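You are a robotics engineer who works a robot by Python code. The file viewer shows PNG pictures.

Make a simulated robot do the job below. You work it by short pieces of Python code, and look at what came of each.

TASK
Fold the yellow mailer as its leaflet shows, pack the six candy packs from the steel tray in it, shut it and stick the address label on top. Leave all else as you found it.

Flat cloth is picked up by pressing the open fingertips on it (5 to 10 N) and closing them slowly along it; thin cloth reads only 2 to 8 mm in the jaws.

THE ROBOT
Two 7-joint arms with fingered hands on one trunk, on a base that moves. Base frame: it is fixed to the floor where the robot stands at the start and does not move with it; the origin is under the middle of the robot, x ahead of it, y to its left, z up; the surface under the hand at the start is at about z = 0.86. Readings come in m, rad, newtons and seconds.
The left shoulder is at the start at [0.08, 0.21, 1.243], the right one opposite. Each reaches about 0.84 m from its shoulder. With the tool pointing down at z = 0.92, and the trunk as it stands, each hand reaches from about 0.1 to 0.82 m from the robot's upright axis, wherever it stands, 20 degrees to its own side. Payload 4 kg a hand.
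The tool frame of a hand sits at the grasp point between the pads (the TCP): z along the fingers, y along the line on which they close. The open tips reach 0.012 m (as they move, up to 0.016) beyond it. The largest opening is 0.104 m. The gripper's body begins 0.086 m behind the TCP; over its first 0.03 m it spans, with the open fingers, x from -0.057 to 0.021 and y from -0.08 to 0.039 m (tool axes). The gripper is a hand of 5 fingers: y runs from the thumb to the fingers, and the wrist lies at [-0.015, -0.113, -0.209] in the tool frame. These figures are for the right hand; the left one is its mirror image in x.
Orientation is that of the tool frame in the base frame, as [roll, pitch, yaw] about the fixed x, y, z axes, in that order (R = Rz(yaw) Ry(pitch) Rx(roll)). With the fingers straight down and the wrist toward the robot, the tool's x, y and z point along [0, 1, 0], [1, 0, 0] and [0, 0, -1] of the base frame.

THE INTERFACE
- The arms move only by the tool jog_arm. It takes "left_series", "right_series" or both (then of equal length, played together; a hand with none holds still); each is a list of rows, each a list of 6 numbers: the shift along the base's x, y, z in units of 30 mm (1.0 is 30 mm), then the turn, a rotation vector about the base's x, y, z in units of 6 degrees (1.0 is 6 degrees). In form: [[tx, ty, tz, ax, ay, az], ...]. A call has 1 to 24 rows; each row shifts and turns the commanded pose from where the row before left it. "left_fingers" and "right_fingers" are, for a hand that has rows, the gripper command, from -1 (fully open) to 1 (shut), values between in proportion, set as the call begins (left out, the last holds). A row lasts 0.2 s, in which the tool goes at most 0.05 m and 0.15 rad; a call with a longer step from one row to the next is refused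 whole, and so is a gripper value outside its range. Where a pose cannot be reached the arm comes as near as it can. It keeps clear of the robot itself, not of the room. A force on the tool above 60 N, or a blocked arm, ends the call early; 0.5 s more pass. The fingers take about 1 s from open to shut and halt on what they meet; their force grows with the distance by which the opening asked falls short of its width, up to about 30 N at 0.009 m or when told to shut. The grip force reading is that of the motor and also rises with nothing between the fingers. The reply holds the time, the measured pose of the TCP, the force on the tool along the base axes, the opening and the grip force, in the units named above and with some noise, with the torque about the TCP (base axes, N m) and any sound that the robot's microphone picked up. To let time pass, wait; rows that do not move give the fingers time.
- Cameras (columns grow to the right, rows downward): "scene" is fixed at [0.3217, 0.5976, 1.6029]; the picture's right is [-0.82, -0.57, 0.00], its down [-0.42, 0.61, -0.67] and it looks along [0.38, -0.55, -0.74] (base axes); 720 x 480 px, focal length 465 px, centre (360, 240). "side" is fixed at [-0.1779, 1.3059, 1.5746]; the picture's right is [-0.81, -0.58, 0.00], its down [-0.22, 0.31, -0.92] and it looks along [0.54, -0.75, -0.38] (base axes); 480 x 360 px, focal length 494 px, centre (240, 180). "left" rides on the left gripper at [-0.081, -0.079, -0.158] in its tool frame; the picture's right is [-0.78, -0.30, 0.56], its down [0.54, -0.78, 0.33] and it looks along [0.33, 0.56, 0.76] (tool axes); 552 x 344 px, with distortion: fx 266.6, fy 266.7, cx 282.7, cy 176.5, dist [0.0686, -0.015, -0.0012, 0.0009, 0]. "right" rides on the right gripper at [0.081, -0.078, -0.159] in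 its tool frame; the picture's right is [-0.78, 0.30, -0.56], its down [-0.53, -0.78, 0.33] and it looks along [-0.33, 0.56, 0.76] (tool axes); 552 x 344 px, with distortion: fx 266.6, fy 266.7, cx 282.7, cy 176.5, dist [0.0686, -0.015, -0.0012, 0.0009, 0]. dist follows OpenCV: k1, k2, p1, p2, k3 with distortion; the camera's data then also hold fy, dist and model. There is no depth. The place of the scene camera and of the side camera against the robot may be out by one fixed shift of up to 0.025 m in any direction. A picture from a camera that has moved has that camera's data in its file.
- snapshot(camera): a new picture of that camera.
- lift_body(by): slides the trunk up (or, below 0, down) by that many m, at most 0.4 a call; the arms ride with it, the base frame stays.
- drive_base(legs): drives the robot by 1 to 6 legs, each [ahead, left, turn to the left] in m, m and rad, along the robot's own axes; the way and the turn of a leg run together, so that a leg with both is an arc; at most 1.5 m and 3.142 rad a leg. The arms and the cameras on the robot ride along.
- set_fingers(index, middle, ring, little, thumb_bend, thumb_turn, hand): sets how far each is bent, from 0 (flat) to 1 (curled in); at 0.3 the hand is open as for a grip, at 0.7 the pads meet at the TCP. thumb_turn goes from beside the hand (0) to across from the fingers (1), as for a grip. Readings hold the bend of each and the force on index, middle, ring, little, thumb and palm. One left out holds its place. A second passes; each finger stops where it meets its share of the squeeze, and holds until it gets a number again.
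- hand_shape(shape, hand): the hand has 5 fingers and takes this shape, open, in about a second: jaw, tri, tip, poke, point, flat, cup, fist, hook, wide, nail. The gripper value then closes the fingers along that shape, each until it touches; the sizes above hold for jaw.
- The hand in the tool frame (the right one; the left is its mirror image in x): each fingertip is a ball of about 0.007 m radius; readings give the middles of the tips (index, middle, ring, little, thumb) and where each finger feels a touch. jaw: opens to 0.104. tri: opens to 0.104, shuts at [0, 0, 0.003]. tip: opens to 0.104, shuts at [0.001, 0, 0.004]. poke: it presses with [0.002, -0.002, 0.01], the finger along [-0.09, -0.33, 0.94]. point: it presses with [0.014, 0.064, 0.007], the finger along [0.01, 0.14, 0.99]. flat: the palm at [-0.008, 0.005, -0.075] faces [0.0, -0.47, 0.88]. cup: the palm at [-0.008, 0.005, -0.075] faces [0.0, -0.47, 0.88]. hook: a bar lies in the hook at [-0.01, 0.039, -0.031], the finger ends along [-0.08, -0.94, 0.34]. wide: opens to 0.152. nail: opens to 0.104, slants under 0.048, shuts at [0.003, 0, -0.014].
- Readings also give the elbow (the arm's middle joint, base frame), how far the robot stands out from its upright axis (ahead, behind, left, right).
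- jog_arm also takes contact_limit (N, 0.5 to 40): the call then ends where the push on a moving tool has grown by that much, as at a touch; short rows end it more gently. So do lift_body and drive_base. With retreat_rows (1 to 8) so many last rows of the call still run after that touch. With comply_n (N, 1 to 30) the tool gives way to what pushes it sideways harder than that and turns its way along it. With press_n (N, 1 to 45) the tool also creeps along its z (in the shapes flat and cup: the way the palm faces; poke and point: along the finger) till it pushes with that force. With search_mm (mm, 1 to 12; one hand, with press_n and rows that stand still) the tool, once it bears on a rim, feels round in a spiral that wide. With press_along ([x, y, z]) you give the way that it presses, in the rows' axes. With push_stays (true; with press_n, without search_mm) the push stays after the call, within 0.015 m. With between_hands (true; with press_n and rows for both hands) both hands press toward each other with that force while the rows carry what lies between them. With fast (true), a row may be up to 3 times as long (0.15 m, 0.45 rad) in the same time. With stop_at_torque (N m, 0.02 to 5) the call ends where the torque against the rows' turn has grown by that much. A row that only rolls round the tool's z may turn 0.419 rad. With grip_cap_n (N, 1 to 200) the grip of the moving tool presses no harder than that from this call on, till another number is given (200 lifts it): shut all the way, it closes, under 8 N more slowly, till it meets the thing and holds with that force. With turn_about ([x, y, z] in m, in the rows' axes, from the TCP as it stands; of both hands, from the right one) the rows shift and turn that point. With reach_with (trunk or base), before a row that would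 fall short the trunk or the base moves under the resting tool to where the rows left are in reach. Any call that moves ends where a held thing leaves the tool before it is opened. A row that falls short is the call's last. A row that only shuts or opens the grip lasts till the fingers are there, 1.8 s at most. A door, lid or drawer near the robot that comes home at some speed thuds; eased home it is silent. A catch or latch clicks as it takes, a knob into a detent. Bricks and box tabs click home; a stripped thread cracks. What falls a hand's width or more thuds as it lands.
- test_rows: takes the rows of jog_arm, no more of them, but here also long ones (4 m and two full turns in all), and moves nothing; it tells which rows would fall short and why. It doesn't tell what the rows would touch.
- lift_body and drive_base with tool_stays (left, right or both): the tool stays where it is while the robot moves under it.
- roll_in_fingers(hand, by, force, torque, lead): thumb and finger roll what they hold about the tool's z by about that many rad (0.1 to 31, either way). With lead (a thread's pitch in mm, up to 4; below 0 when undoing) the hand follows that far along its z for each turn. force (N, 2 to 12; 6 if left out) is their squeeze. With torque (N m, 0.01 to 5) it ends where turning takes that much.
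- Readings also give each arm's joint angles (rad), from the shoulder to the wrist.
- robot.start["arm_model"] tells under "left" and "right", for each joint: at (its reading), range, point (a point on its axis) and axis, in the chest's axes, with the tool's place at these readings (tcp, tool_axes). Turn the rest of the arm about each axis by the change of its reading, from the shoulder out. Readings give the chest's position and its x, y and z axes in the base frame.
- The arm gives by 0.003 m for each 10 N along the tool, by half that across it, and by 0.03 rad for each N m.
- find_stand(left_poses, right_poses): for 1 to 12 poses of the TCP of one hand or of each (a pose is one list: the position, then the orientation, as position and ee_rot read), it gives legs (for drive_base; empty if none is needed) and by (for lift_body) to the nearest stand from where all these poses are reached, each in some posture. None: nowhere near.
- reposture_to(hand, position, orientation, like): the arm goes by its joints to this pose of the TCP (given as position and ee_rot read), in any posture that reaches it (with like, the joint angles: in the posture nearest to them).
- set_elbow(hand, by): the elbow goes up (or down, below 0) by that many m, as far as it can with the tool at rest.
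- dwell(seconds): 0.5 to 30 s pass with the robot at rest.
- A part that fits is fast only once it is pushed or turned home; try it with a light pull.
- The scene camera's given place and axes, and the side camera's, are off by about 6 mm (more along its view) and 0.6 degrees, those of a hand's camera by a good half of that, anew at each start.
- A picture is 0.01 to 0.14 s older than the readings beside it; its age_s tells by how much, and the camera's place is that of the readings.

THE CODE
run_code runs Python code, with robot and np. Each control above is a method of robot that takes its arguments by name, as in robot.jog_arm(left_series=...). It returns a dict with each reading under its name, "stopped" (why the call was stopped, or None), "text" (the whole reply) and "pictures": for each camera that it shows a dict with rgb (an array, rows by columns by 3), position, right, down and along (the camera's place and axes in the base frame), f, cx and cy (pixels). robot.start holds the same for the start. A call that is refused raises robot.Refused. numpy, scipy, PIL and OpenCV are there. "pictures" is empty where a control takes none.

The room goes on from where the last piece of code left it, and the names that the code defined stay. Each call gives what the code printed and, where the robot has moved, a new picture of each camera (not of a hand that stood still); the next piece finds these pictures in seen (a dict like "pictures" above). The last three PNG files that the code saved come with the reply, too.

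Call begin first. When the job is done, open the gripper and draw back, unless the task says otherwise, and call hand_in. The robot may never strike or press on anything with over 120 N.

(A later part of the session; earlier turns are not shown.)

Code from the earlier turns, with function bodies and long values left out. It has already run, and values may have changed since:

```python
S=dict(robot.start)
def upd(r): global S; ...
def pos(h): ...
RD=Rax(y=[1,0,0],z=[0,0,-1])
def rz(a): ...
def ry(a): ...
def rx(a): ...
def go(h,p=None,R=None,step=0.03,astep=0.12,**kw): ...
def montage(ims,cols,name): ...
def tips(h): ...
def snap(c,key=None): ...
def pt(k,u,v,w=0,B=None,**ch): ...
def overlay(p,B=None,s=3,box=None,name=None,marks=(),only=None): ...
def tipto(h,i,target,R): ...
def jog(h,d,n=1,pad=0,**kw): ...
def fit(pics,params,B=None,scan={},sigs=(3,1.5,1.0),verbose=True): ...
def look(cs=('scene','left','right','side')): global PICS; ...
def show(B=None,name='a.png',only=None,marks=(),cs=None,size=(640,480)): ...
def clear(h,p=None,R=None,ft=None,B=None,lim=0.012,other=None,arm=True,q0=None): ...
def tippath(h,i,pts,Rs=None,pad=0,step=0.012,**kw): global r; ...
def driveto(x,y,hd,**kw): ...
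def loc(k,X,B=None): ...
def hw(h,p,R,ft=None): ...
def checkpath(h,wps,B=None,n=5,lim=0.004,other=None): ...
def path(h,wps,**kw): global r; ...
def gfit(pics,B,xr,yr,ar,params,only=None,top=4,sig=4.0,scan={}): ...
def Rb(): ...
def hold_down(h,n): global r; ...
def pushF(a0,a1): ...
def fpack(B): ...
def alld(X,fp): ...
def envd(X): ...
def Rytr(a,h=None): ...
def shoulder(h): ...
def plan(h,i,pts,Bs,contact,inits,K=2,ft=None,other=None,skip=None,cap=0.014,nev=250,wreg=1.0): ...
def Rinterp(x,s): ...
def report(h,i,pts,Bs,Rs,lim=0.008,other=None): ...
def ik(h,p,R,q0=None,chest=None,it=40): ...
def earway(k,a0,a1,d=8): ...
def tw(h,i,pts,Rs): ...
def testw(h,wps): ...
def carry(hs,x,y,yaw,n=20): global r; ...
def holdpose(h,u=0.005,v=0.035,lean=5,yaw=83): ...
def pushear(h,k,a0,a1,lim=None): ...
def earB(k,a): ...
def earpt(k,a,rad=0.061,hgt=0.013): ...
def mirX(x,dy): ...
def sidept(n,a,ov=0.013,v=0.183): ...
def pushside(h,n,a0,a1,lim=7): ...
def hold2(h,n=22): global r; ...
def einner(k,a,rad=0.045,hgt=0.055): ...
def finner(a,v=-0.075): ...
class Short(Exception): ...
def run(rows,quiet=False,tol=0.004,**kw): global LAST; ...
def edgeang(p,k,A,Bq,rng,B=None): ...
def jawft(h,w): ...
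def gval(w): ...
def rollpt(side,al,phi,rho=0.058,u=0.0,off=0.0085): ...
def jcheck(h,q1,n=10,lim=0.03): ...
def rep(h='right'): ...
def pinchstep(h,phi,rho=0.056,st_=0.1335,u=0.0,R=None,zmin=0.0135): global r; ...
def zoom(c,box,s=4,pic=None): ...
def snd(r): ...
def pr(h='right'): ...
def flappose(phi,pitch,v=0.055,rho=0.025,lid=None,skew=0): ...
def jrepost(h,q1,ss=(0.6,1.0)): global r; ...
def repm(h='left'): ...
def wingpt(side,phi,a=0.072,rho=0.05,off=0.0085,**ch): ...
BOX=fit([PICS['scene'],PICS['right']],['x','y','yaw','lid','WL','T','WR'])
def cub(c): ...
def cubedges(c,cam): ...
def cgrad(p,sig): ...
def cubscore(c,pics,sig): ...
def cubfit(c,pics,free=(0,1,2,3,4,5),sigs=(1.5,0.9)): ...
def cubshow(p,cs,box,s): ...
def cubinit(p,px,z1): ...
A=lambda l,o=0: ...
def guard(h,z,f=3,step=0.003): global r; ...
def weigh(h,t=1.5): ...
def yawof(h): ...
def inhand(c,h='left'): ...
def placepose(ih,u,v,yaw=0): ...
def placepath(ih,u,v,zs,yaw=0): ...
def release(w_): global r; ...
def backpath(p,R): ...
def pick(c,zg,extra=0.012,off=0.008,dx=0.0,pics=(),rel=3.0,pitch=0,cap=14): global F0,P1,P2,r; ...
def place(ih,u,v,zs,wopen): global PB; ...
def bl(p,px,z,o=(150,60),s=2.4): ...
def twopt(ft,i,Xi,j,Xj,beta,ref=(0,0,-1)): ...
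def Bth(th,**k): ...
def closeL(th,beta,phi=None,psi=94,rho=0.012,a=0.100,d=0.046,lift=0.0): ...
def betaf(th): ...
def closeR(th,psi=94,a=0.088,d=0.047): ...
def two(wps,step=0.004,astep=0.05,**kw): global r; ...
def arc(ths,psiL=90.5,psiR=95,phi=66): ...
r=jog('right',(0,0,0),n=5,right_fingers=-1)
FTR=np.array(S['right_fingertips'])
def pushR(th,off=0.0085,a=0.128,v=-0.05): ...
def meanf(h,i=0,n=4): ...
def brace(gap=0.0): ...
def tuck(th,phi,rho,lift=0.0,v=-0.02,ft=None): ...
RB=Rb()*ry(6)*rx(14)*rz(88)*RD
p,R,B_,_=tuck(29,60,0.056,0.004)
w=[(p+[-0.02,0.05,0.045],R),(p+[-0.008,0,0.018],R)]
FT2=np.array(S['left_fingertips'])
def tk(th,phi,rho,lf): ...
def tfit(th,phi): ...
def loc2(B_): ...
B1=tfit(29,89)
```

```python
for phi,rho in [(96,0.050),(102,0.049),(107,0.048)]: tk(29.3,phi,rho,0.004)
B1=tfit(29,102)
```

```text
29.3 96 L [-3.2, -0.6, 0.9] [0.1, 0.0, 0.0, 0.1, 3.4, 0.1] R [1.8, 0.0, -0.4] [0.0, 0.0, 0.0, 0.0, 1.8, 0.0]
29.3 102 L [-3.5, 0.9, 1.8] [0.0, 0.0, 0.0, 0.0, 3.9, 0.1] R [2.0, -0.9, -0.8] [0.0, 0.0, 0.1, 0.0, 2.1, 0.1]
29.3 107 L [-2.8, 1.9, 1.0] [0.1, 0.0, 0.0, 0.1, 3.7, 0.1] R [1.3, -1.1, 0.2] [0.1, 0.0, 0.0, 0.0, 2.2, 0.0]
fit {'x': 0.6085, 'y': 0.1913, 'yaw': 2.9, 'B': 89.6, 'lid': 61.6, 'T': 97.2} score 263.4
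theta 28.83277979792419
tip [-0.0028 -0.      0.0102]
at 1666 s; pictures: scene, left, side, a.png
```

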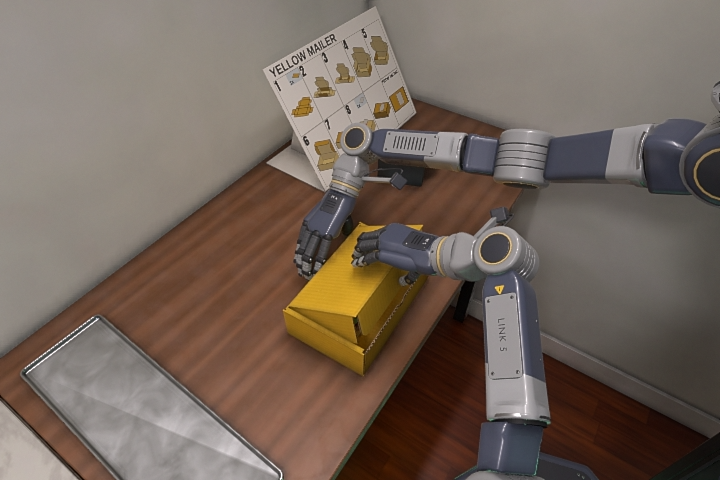

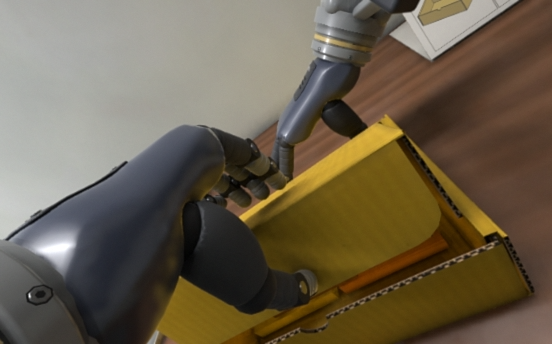

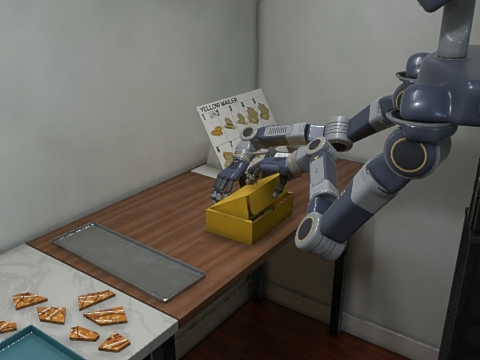

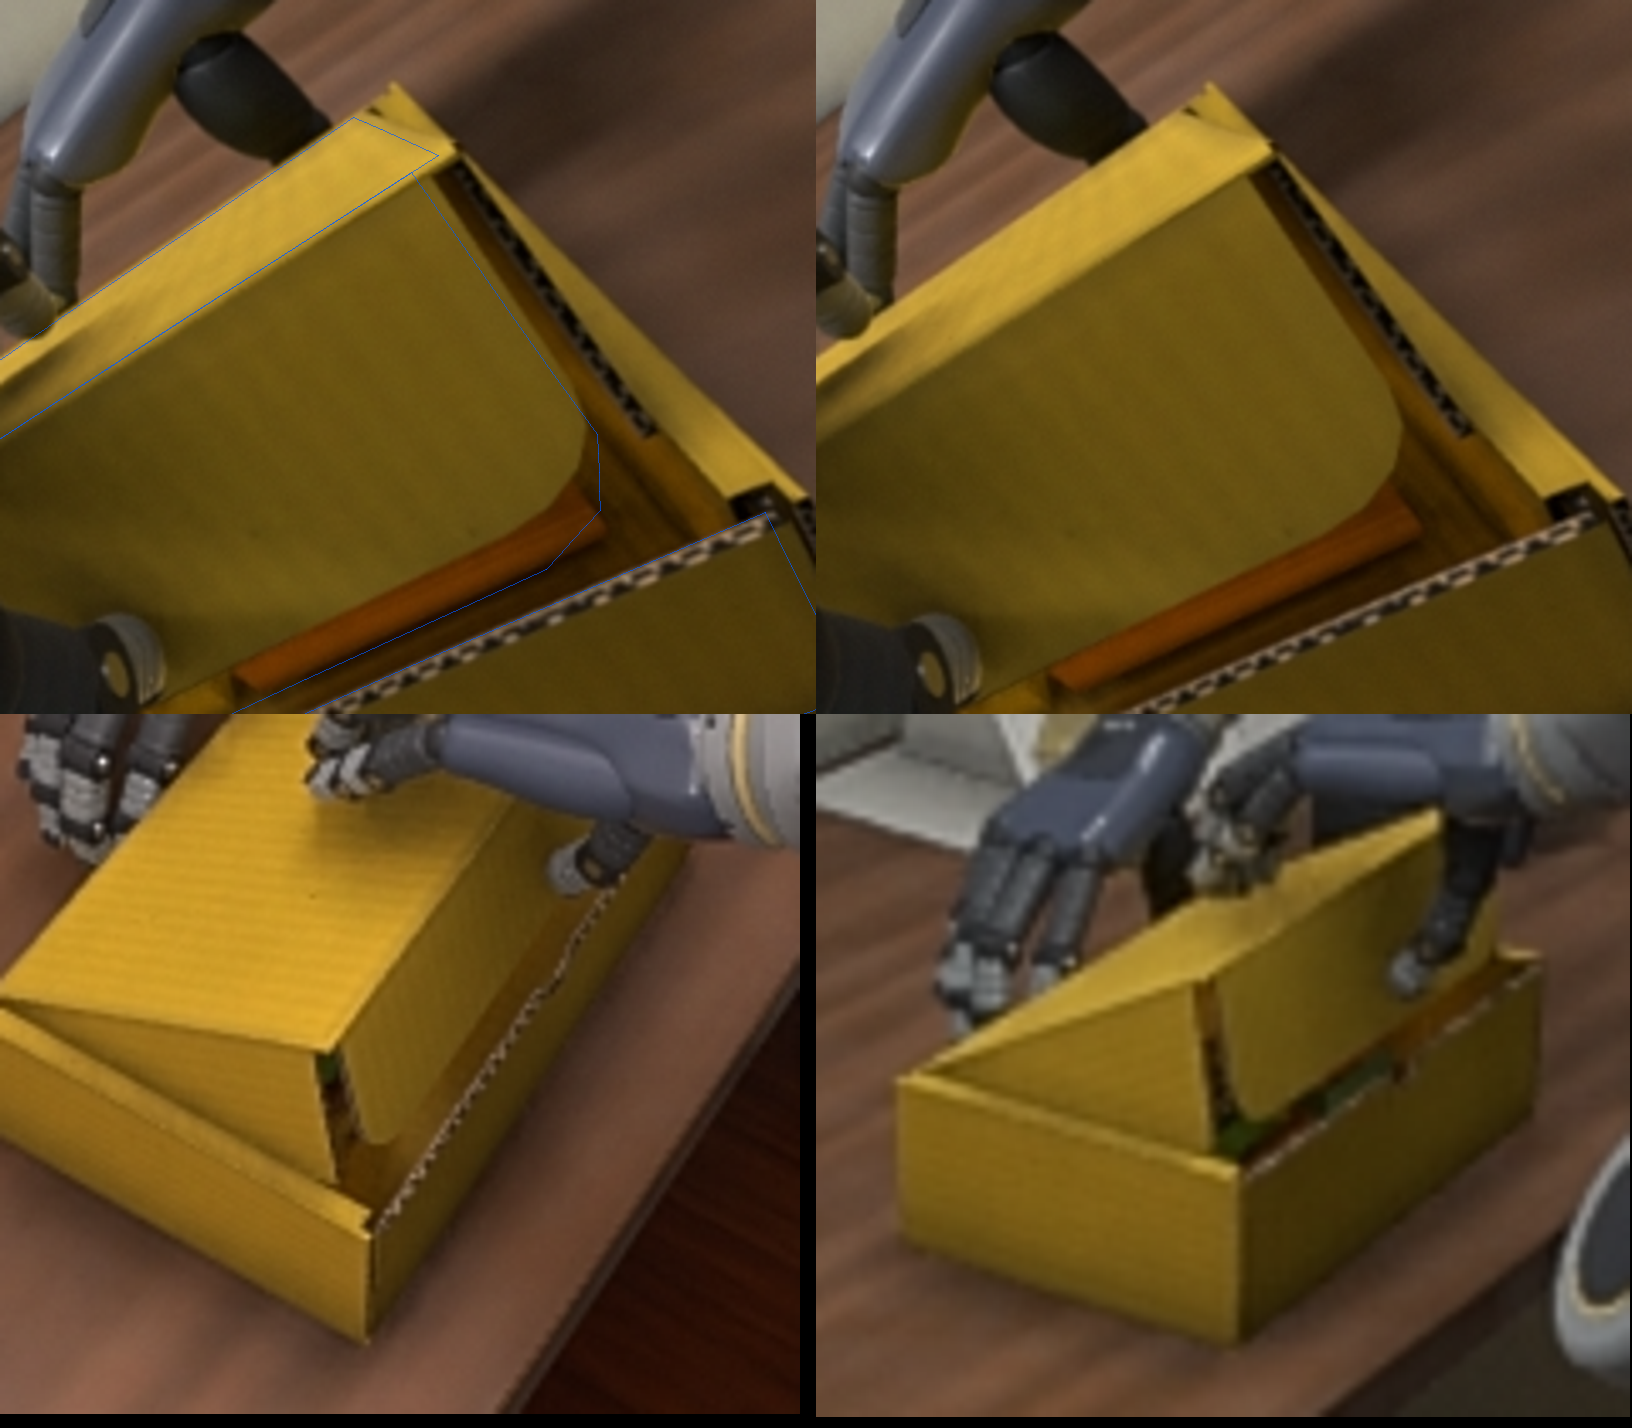

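```python
for th,phi,rho in [(28,106.5,0.047),(26,106.5,0.046),(24,106,0.045),(22,105.5,0.044),(20.5,104.5,0.042)]:
    tk(th,phi,rho,0.0)
    if np.linalg.norm(S['left_ft_force'])>11: break
B1=tfit(21,102)
```

```text
28 106.5 L [-3.0, -0.8, 1.3] [0.1, 0.0, 0.1, 0.0, 2.2, 0.0] R [1.9, -0.3, -0.2] [0.0, 0.0, 0.0, 0.0, 1.9, 0.0]
26 106.5 L [-1.1, -0.5, 1.4] [0.3, 0.0, 0.0, 0.0, 2.1, 0.0] R [1.7, 0.0, -0.5] [0.0, 0.0, 0.0, 0.0, 2.0, 0.0]
24 106 L [-2.2, 0.1, 2.3] [0.5, 0.2, 0.0, 0.0, 2.2, 0.0] R [2.5, -0.3, -0.9] [0.1, 0.1, 0.0, 0.0, 2.2, 0.0]
22 105.5 L [-2.5, 0.0, 2.9] [1.3, 0.9, 0.0, 0.0, 2.5, 0.1] R [2.2, 0.0, -1.0] [0.0, 0.1, 0.1, 0.1, 2.3, 0.0]
20.5 104.5 L [-2.8, 0.5, 3.3] [1.3, 2.0, 0.0, 0.0, 2.7, 0.1] R [2.1, 0.2, -1.3] [0.1, 0.0, 0.0, 0.0, 2.4, 0.0]
fit {'x': 0.6096, 'y': 0.1885, 'yaw': 2.8, 'B': 90.1, 'lid': 68.3, 'T': 107.4} score 285.7
theta 21.641219518187327
tip [ 0.0085  0.     -0.0123]
at 1673 s; pictures: scene, left, side, a.png
```

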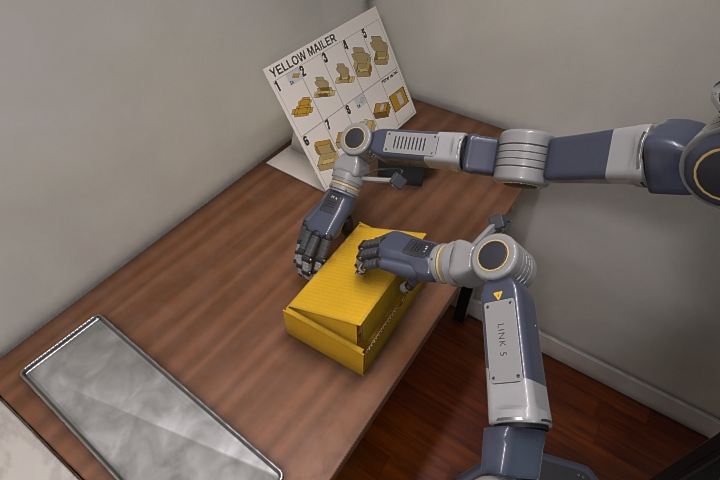

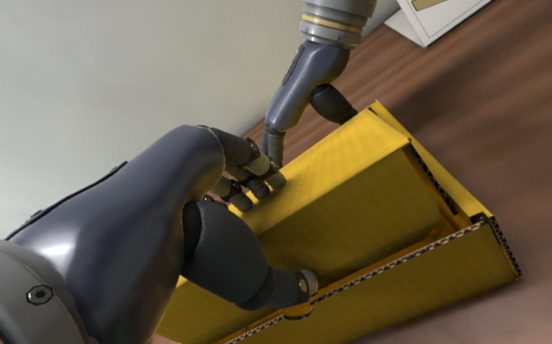

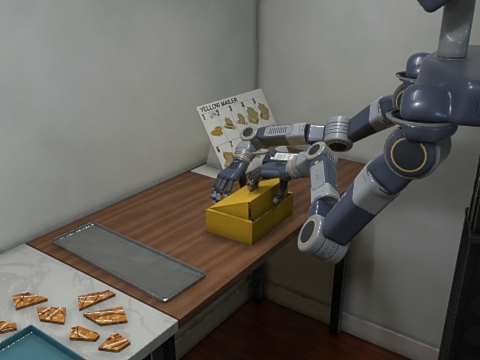

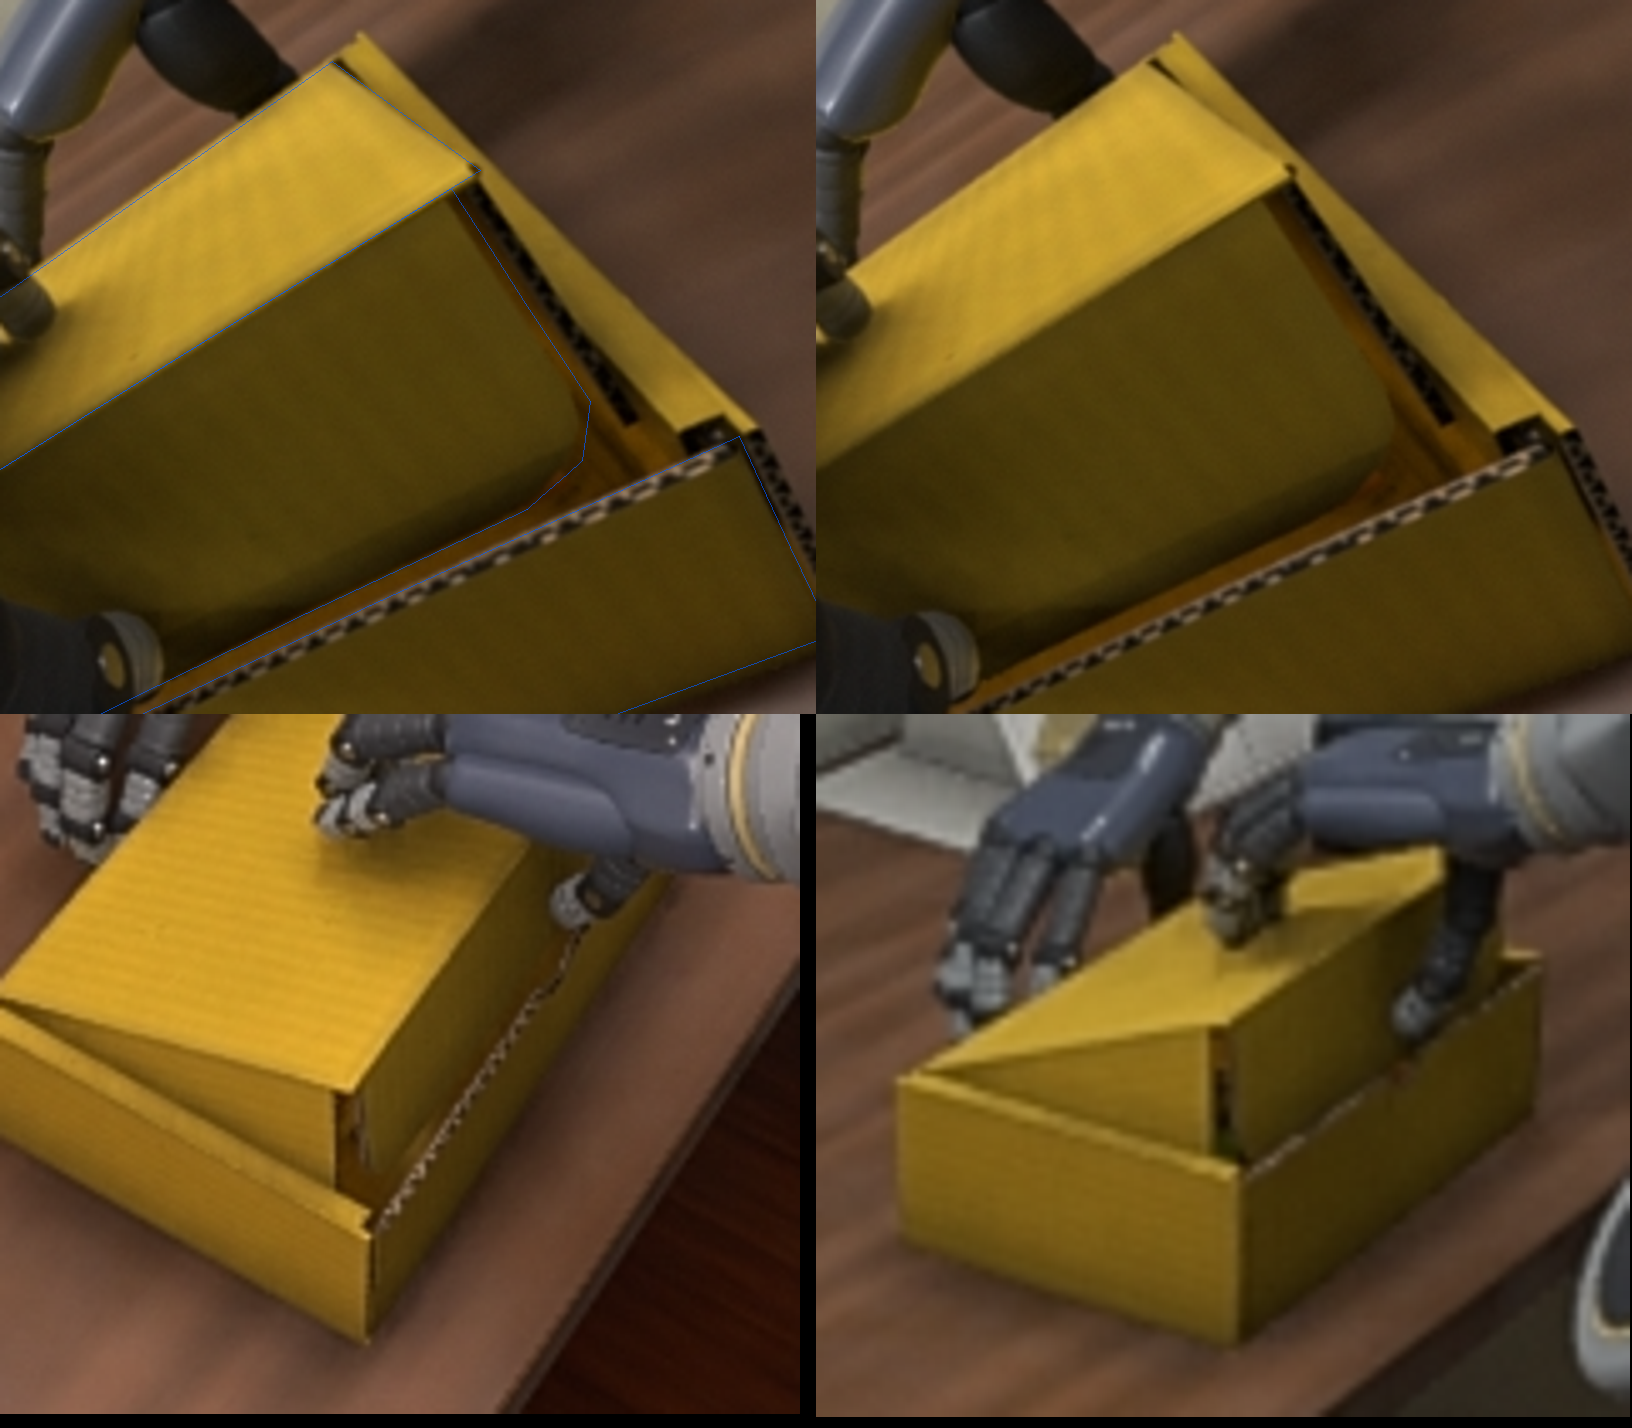

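```python
BOX.update(x=0.6085,y=0.1905,yaw=2.9,B=89.5,T=100)
print(loc('base',tips('left')[1]))
def lidpt(th,a,v=-0.008,off=0.0088): return pt('lid',0.151+a,v,-off,B=Bth(th))
a0=np.hypot(*(loc('base',tips('left')[1])-[0.079,0,0.0725])[[0,2]]); print(a0)
def lp(th,a,pitch):
    R=Rb()*ry(-pitch)*RD
    for _ in range(3):
        tippath('left',1,[lidpt(th,a)],[R],step=0.003)
        if not(r['stopped'] and 'held thing' in r['stopped']): break
    print(th,a,'L',S['left_ft_force'],S['left_finger forces'],'R',S['right_ft_force']); snd(r)
lp(20.5,a0+0.012,20); lp(20,0.125,14)
for th in (16,12,8,4):
    lp(th,0.127,12)
    if S['left_ft_force'][2]>9: break
B1=tfit(5,92)
```

```text
[-0.0041 -0.0073  0.1147]
0.09320112660263287
t 1677.4 stopped: stopped in row 5 (left hand): the held thing left the tool; the commanded pose is now the measured one
  left [0.5571, 0.1691, 0.9664] [159.9, -0.1, 92.8] F [0.8, 0.7, 1.3] w 0.0649 ff [0.2, 0.7, 0.0, 0.0, 0.0, 0.1] elb [0.24, 0.42, 1.02]
   >> left_touch: [-, [0.0122, 0.0371, 0.01], -, -, -]
20.5 0.10520112660263287 L [-0.6, -0.3, -0.6] [0.1, 0.1, 0.0, 0.0, 0.1, 0.0] R [0.5, -0.6, 0.2]
20 0.125 L [0.0, 0.3, 0.3] [0.1, 0.0, 0.0, 0.0, 0.1, 0.0] R [-0.3, 0.3, 0.1]
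16 0.127 L [2.2, 1.1, 1.7] [0.6, 2.2, 0.1, 0.1, 0.1, 0.1] R [0.5, -0.2, -0.5]
12 0.127 L [1.0, 0.6, 1.4] [0.0, 1.9, 0.0, 0.0, 0.0, 0.0] R [-0.4, 0.3, 0.2]
8 0.127 L [-0.2, 0.4, 1.8] [0.1, 2.0, 0.0, 0.1, 0.1, 0.0] R [-0.3, 0.7, -0.1]
4 0.127 L [0.0, 0.3, 1.8] [0.0, 1.9, 0.1, 0.0, 0.0, 0.1] R [0.6, 0.1, -0.4]
fit {'x': 0.6063, 'y': 0.1909, 'yaw': 2.3, 'B': 89.5, 'lid': 89.4, 'T': 85.5} score 363.2
theta 1.0491589452133354
tip [-0.0031 -0.     -0.0658]
at 1687 s; pictures: scene, right, left, side, a.png
```

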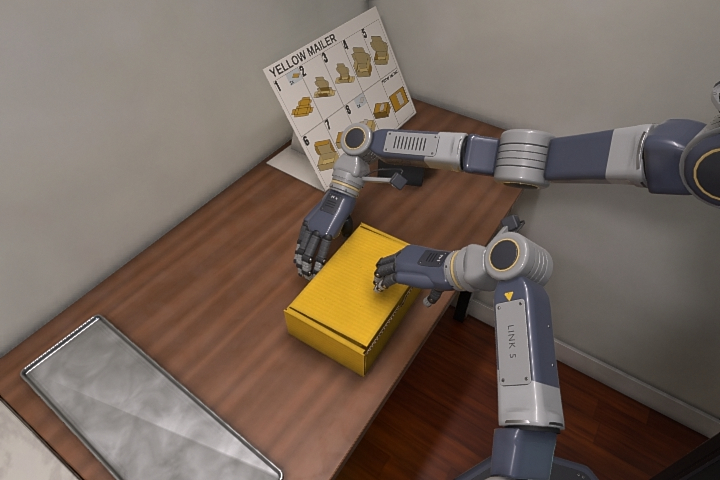

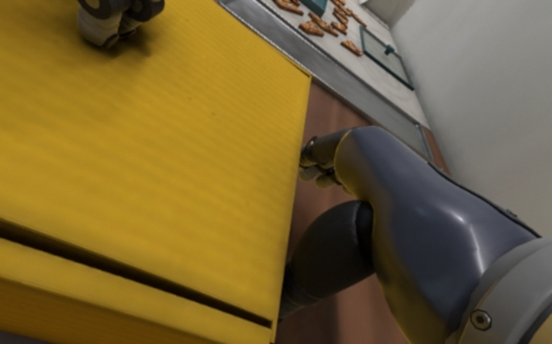

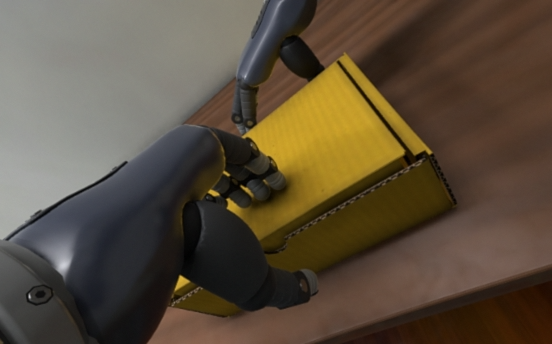

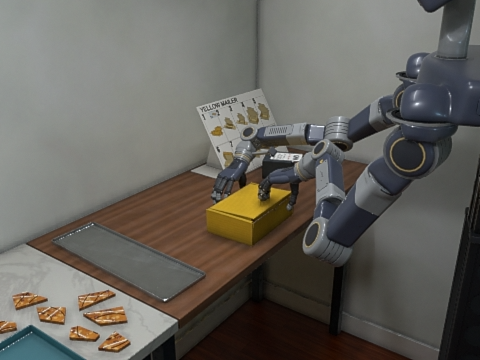

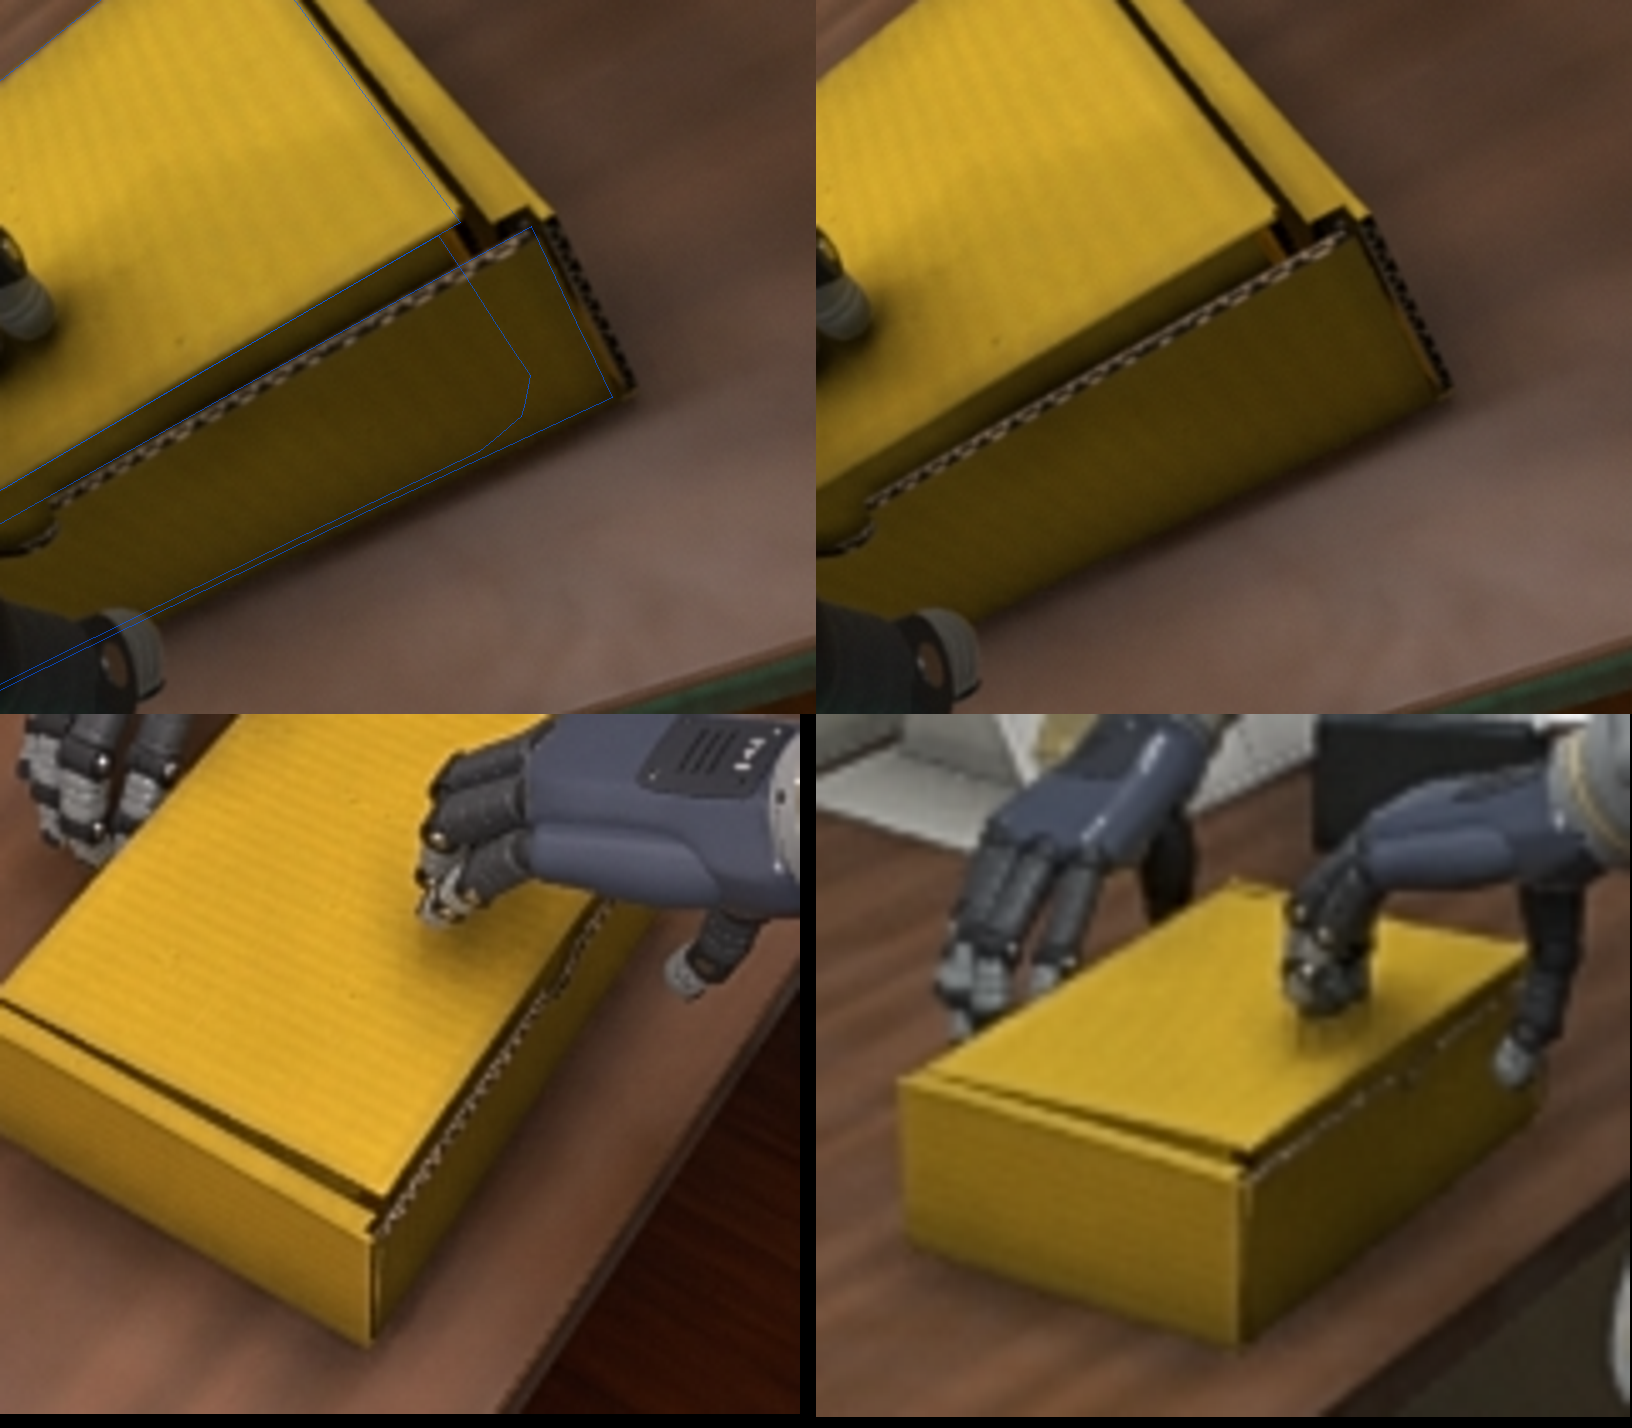

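```python
for i in range(8):
    r=jog('left',(0,0,-0.002),n=2,pad=1); f=sum(S['left_finger forces'][:4]); print(loc('base',tips('left')[1]).round(4),round(f,1),S['left_ft_force']); snd(r)
    if f>7: break
look(); Pdown=dict(PICS)
for i in range(4):
    r=jog('left',(0,0,0.002),n=2,pad=1); f=sum(S['left_finger forces'][:4]); print(loc('base',tips('left')[1]).round(4),round(f,1)); snd(r)
r=jog('left',(0,0,0.02),n=4); rr=upd(robot.dwell(seconds=3))
look()
montage([zoom(None,(290,270,420,385),6,pic=Pdown['scene']),zoom('scene',(290,270,420,385),6),zoom(None,(0,150,330,344),2.36,pic=Pdown['right']),zoom('right',(0,150,330,344),2.36)],2,'a.png')
```

```text
[-0.0456 -0.0082  0.0879] 1.9 [0.0, -0.5, 2.9]
[-0.0475 -0.0082  0.0839] 0.7 [0.4, 0.4, 1.1]
[-0.0464 -0.0085  0.0829] 1.7 [-0.2, -0.8, 1.5]
[-0.0459 -0.0089  0.0798] 2.3 [-1.0, -0.2, 1.9]
[-0.0466 -0.0089  0.0783] 1.6 [-0.9, -0.1, 0.8]
[-0.0452 -0.0079  0.078 ] 4.5 [-0.6, 0.6, 4.7]
[-0.0474 -0.0099  0.0781] 7.3 [-1.1, -0.6, 6.9]
[-0.0453 -0.0082  0.0778] 4.9
[-0.0462 -0.0088  0.0792] 3.0
[-0.0455 -0.0081  0.0811] 0.1
[-0.046  -0.007   0.0824] 0.2
at 1706 s; pictures: scene, left, side, a.png
```

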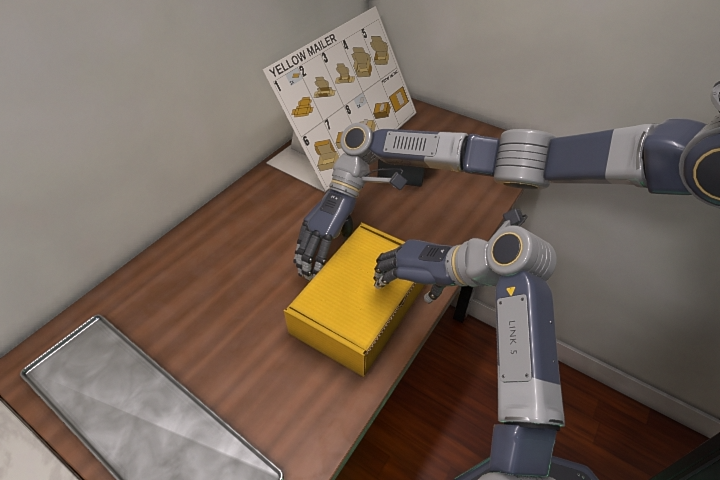

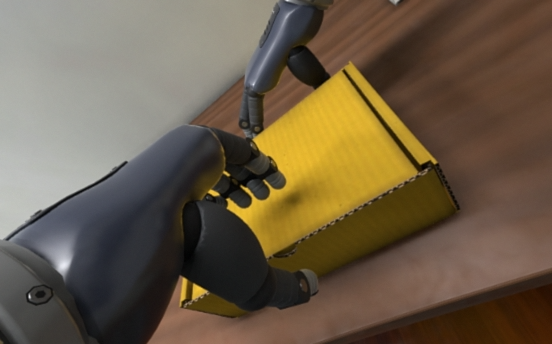

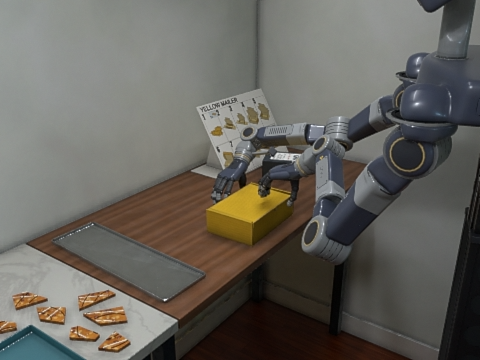

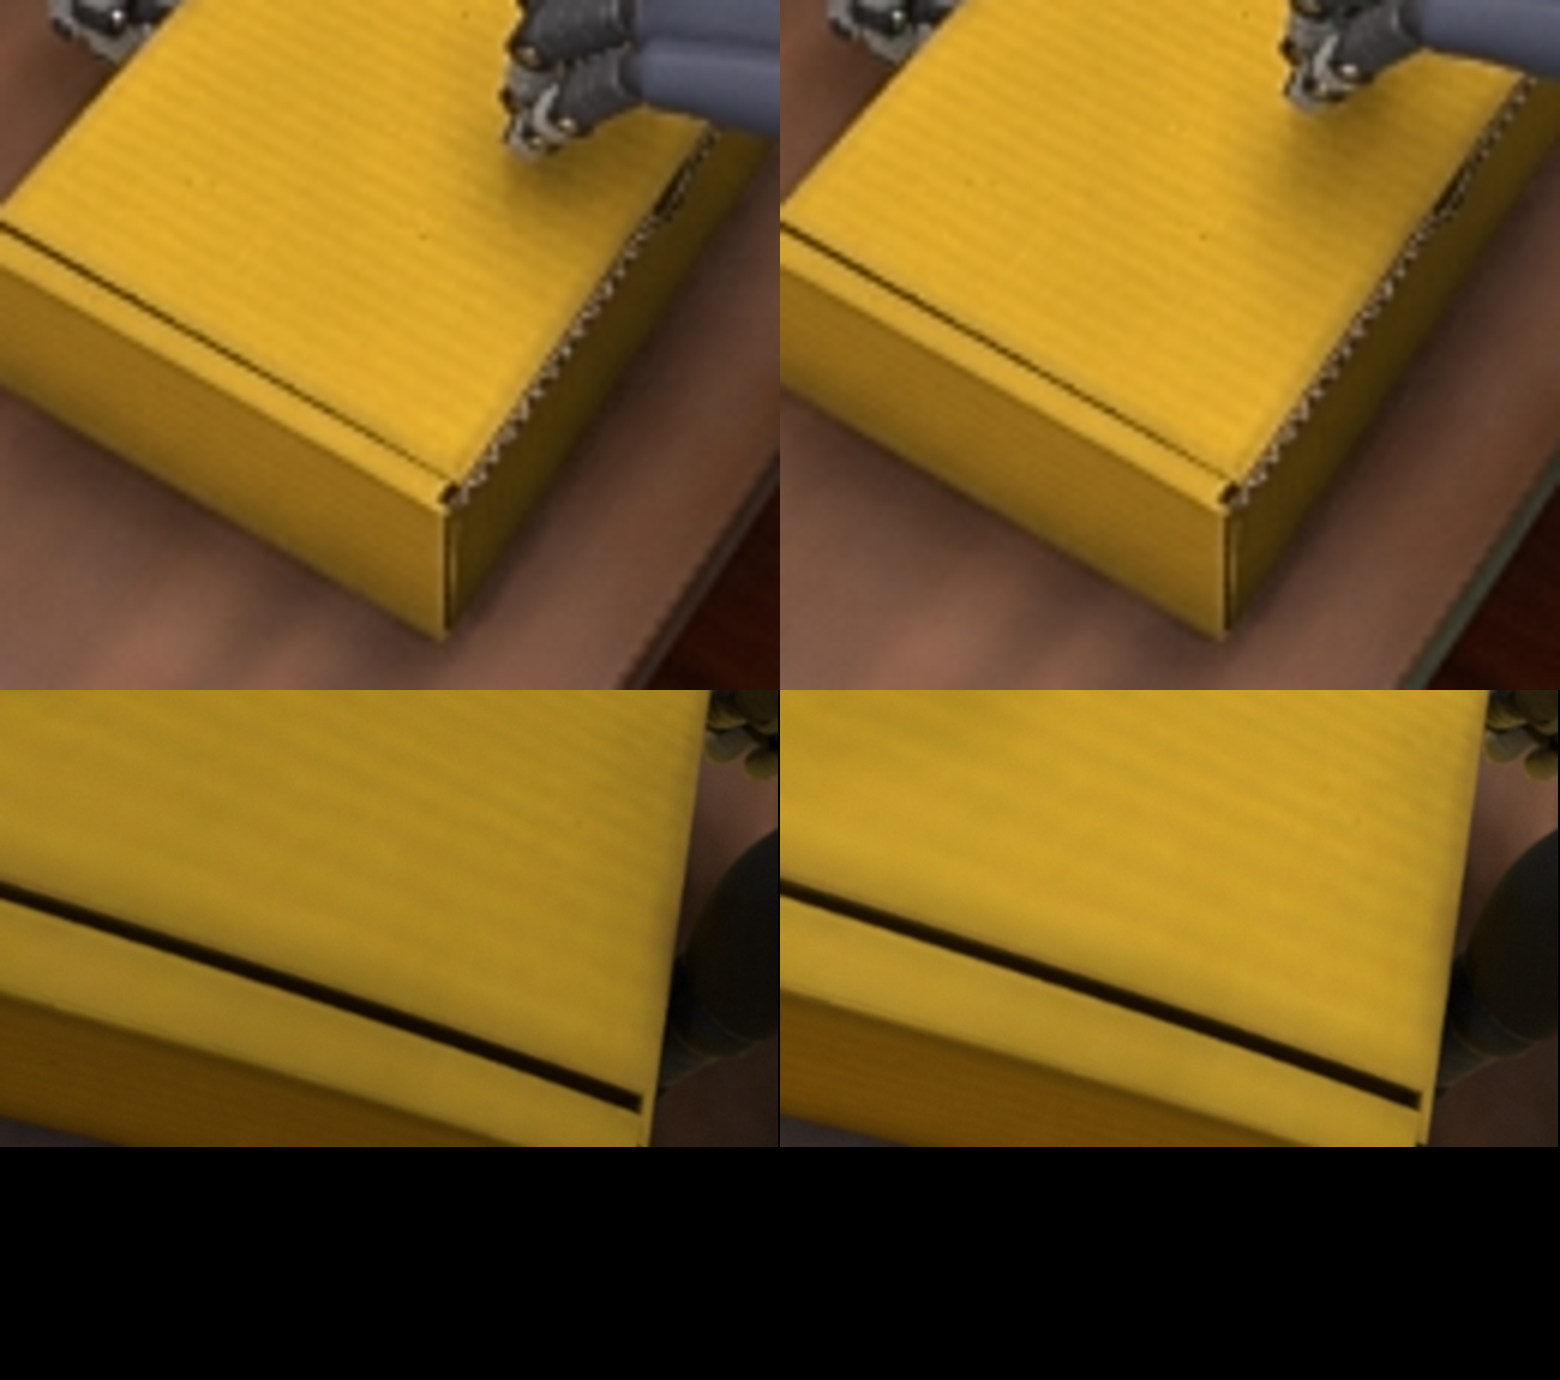

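```python
BOX.update(x=0.6063,y=0.1909,yaw=2.3,B=89.5,lid=91.7,T=89,WL=89,WR=89)
path('left',[(pos('left')+[-0.01,0,0.04],None),(np.array([0.52,0.42,1.03]),rz(-10)*ry(-10)*RD)],step=0.02)
path('right',[(pos('right')+[0.012,0,0.0],None)],step=0.005); path('right',[(pos('right')+[0.0,-0.01,0.11],None),(np.array([0.60,0.0,1.05]),rx(10)*rz(50)*RD)],step=0.018)
print(S['left_joint angles'],S['right_joint angles'])
rr=driveto(0.03,0.08,0); print(pos('left'),pos('right'))
w=[(np.array([0.60,-0.25,1.04]),rz(20)*RD)]; checkpath('right',w,lim=0.03); testw('right',w); path('right',w,step=0.02); print(S['right_joint angles'])
LP=[snap('right')]; look()
zoom(None,(0,0,552,344),2.5,pic=LP[0]).save('a.png')
```

```text
[0.45, 0.546, -0.733, 1.913, 0.44, -1.457, 0.038] [1.386, 0.911, -0.998, 1.691, 1.396, -1.485, -0.504]
stand [0.0291, 0.0796, -0.01] [0.0304, 0.0795, 1.2746] None
[0.5392 0.163  1.0304] [ 0.4842 -0.2626  1.0509]
every row is in reach
[1.004, 1.105, -1.042, 1.415, 1.098, -1.321, -0.18]
at 1724 s; pictures: scene, right, left, side, a.png
```

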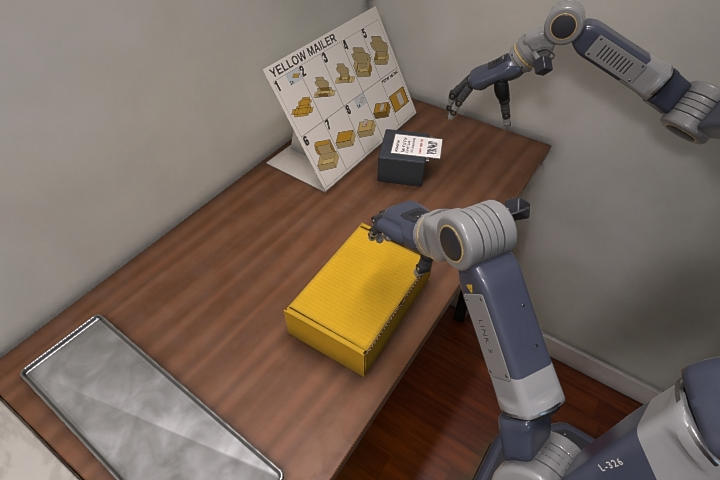

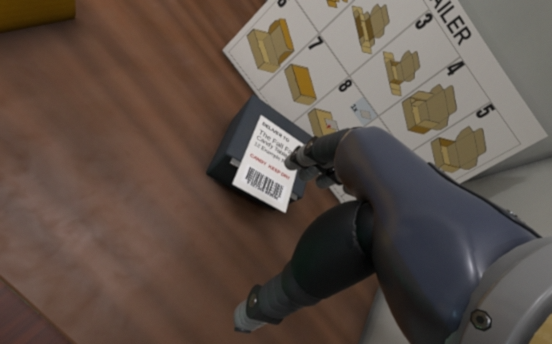

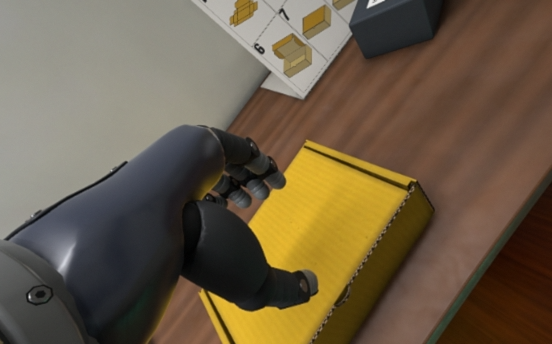

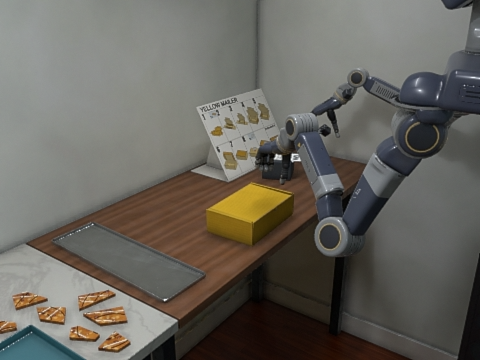

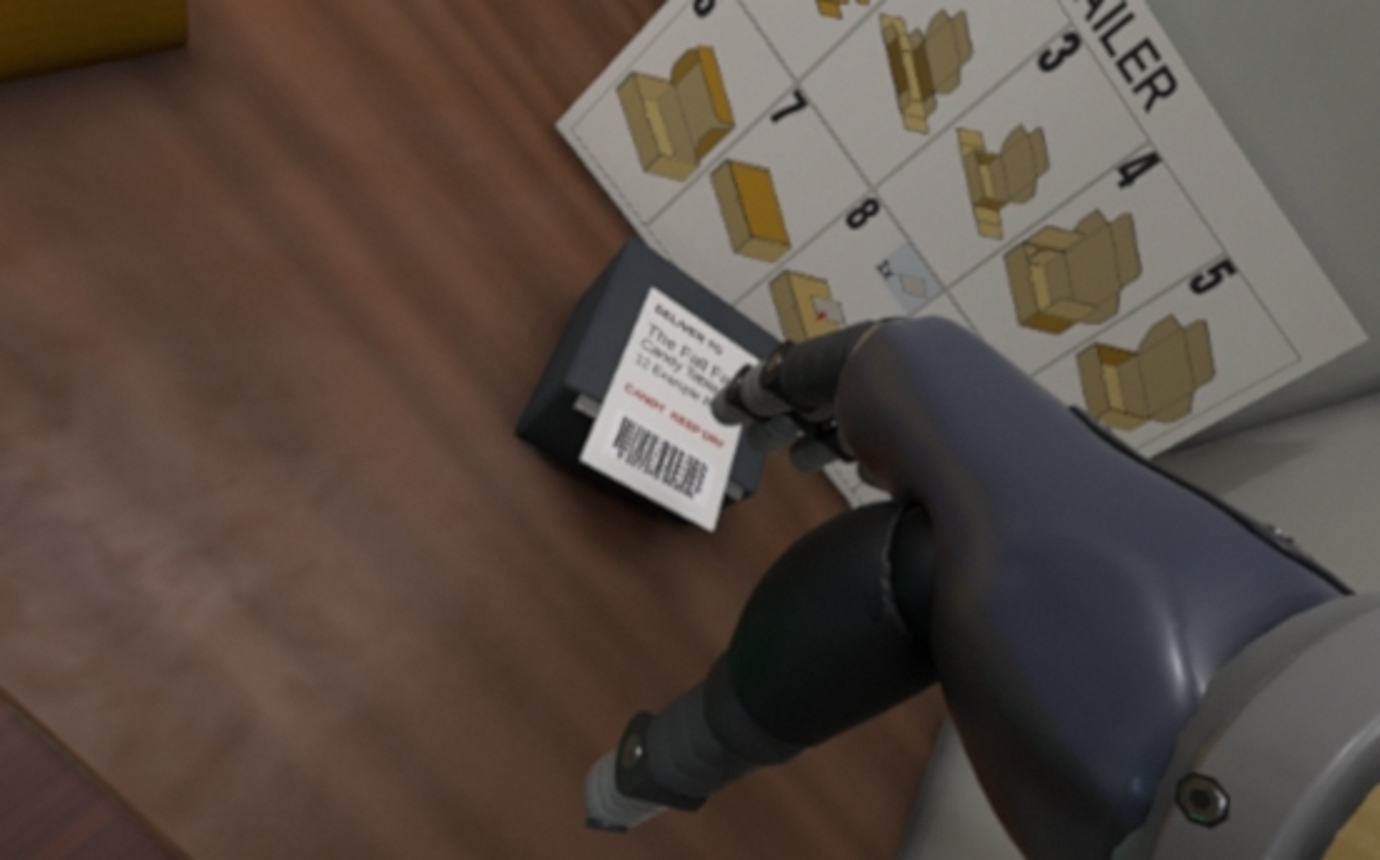

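```python
go('left',(0.50,0.40,1.03),step=0.025,quiet=True); print(S['left_joint angles'])
for p,R in [((0.70,-0.31,1.0),rz(20)*RD),((0.60,-0.31,0.97),rz(20)*ry(-35)*RD),((0.60,-0.31,0.955),rz(20)*ry(-62)*RD)]:
    w=[(np.array(p),R)]; checkpath('right',w,lim=0.025); path('right',w,step=0.02); LP.append(snap('right')); print(S['right_joint angles'],S['right_elbow'])
montage([zoom(None,(40,20,400,300),2.3,pic=p) for p in LP[1:]],2,'a.png')
```

```text
[1.005, 0.517, -0.461, 1.838, 0.901, -1.667, -0.621]
[0.742, 1.23, -0.962, 0.745, 1.218, -1.127, -0.559] [0.2975, -0.3333, 1.1596]
[1.278, 0.565, -0.857, 1.34, 1.461, -0.904, -1.11] [0.1307, -0.2803, 1.0142]
[1.152, 0.403, -0.593, 1.04, 2.091, -1.044, -1.881] [0.1375, -0.2289, 0.9901]
at 1735 s; pictures: scene, right, left, side, a.png
```

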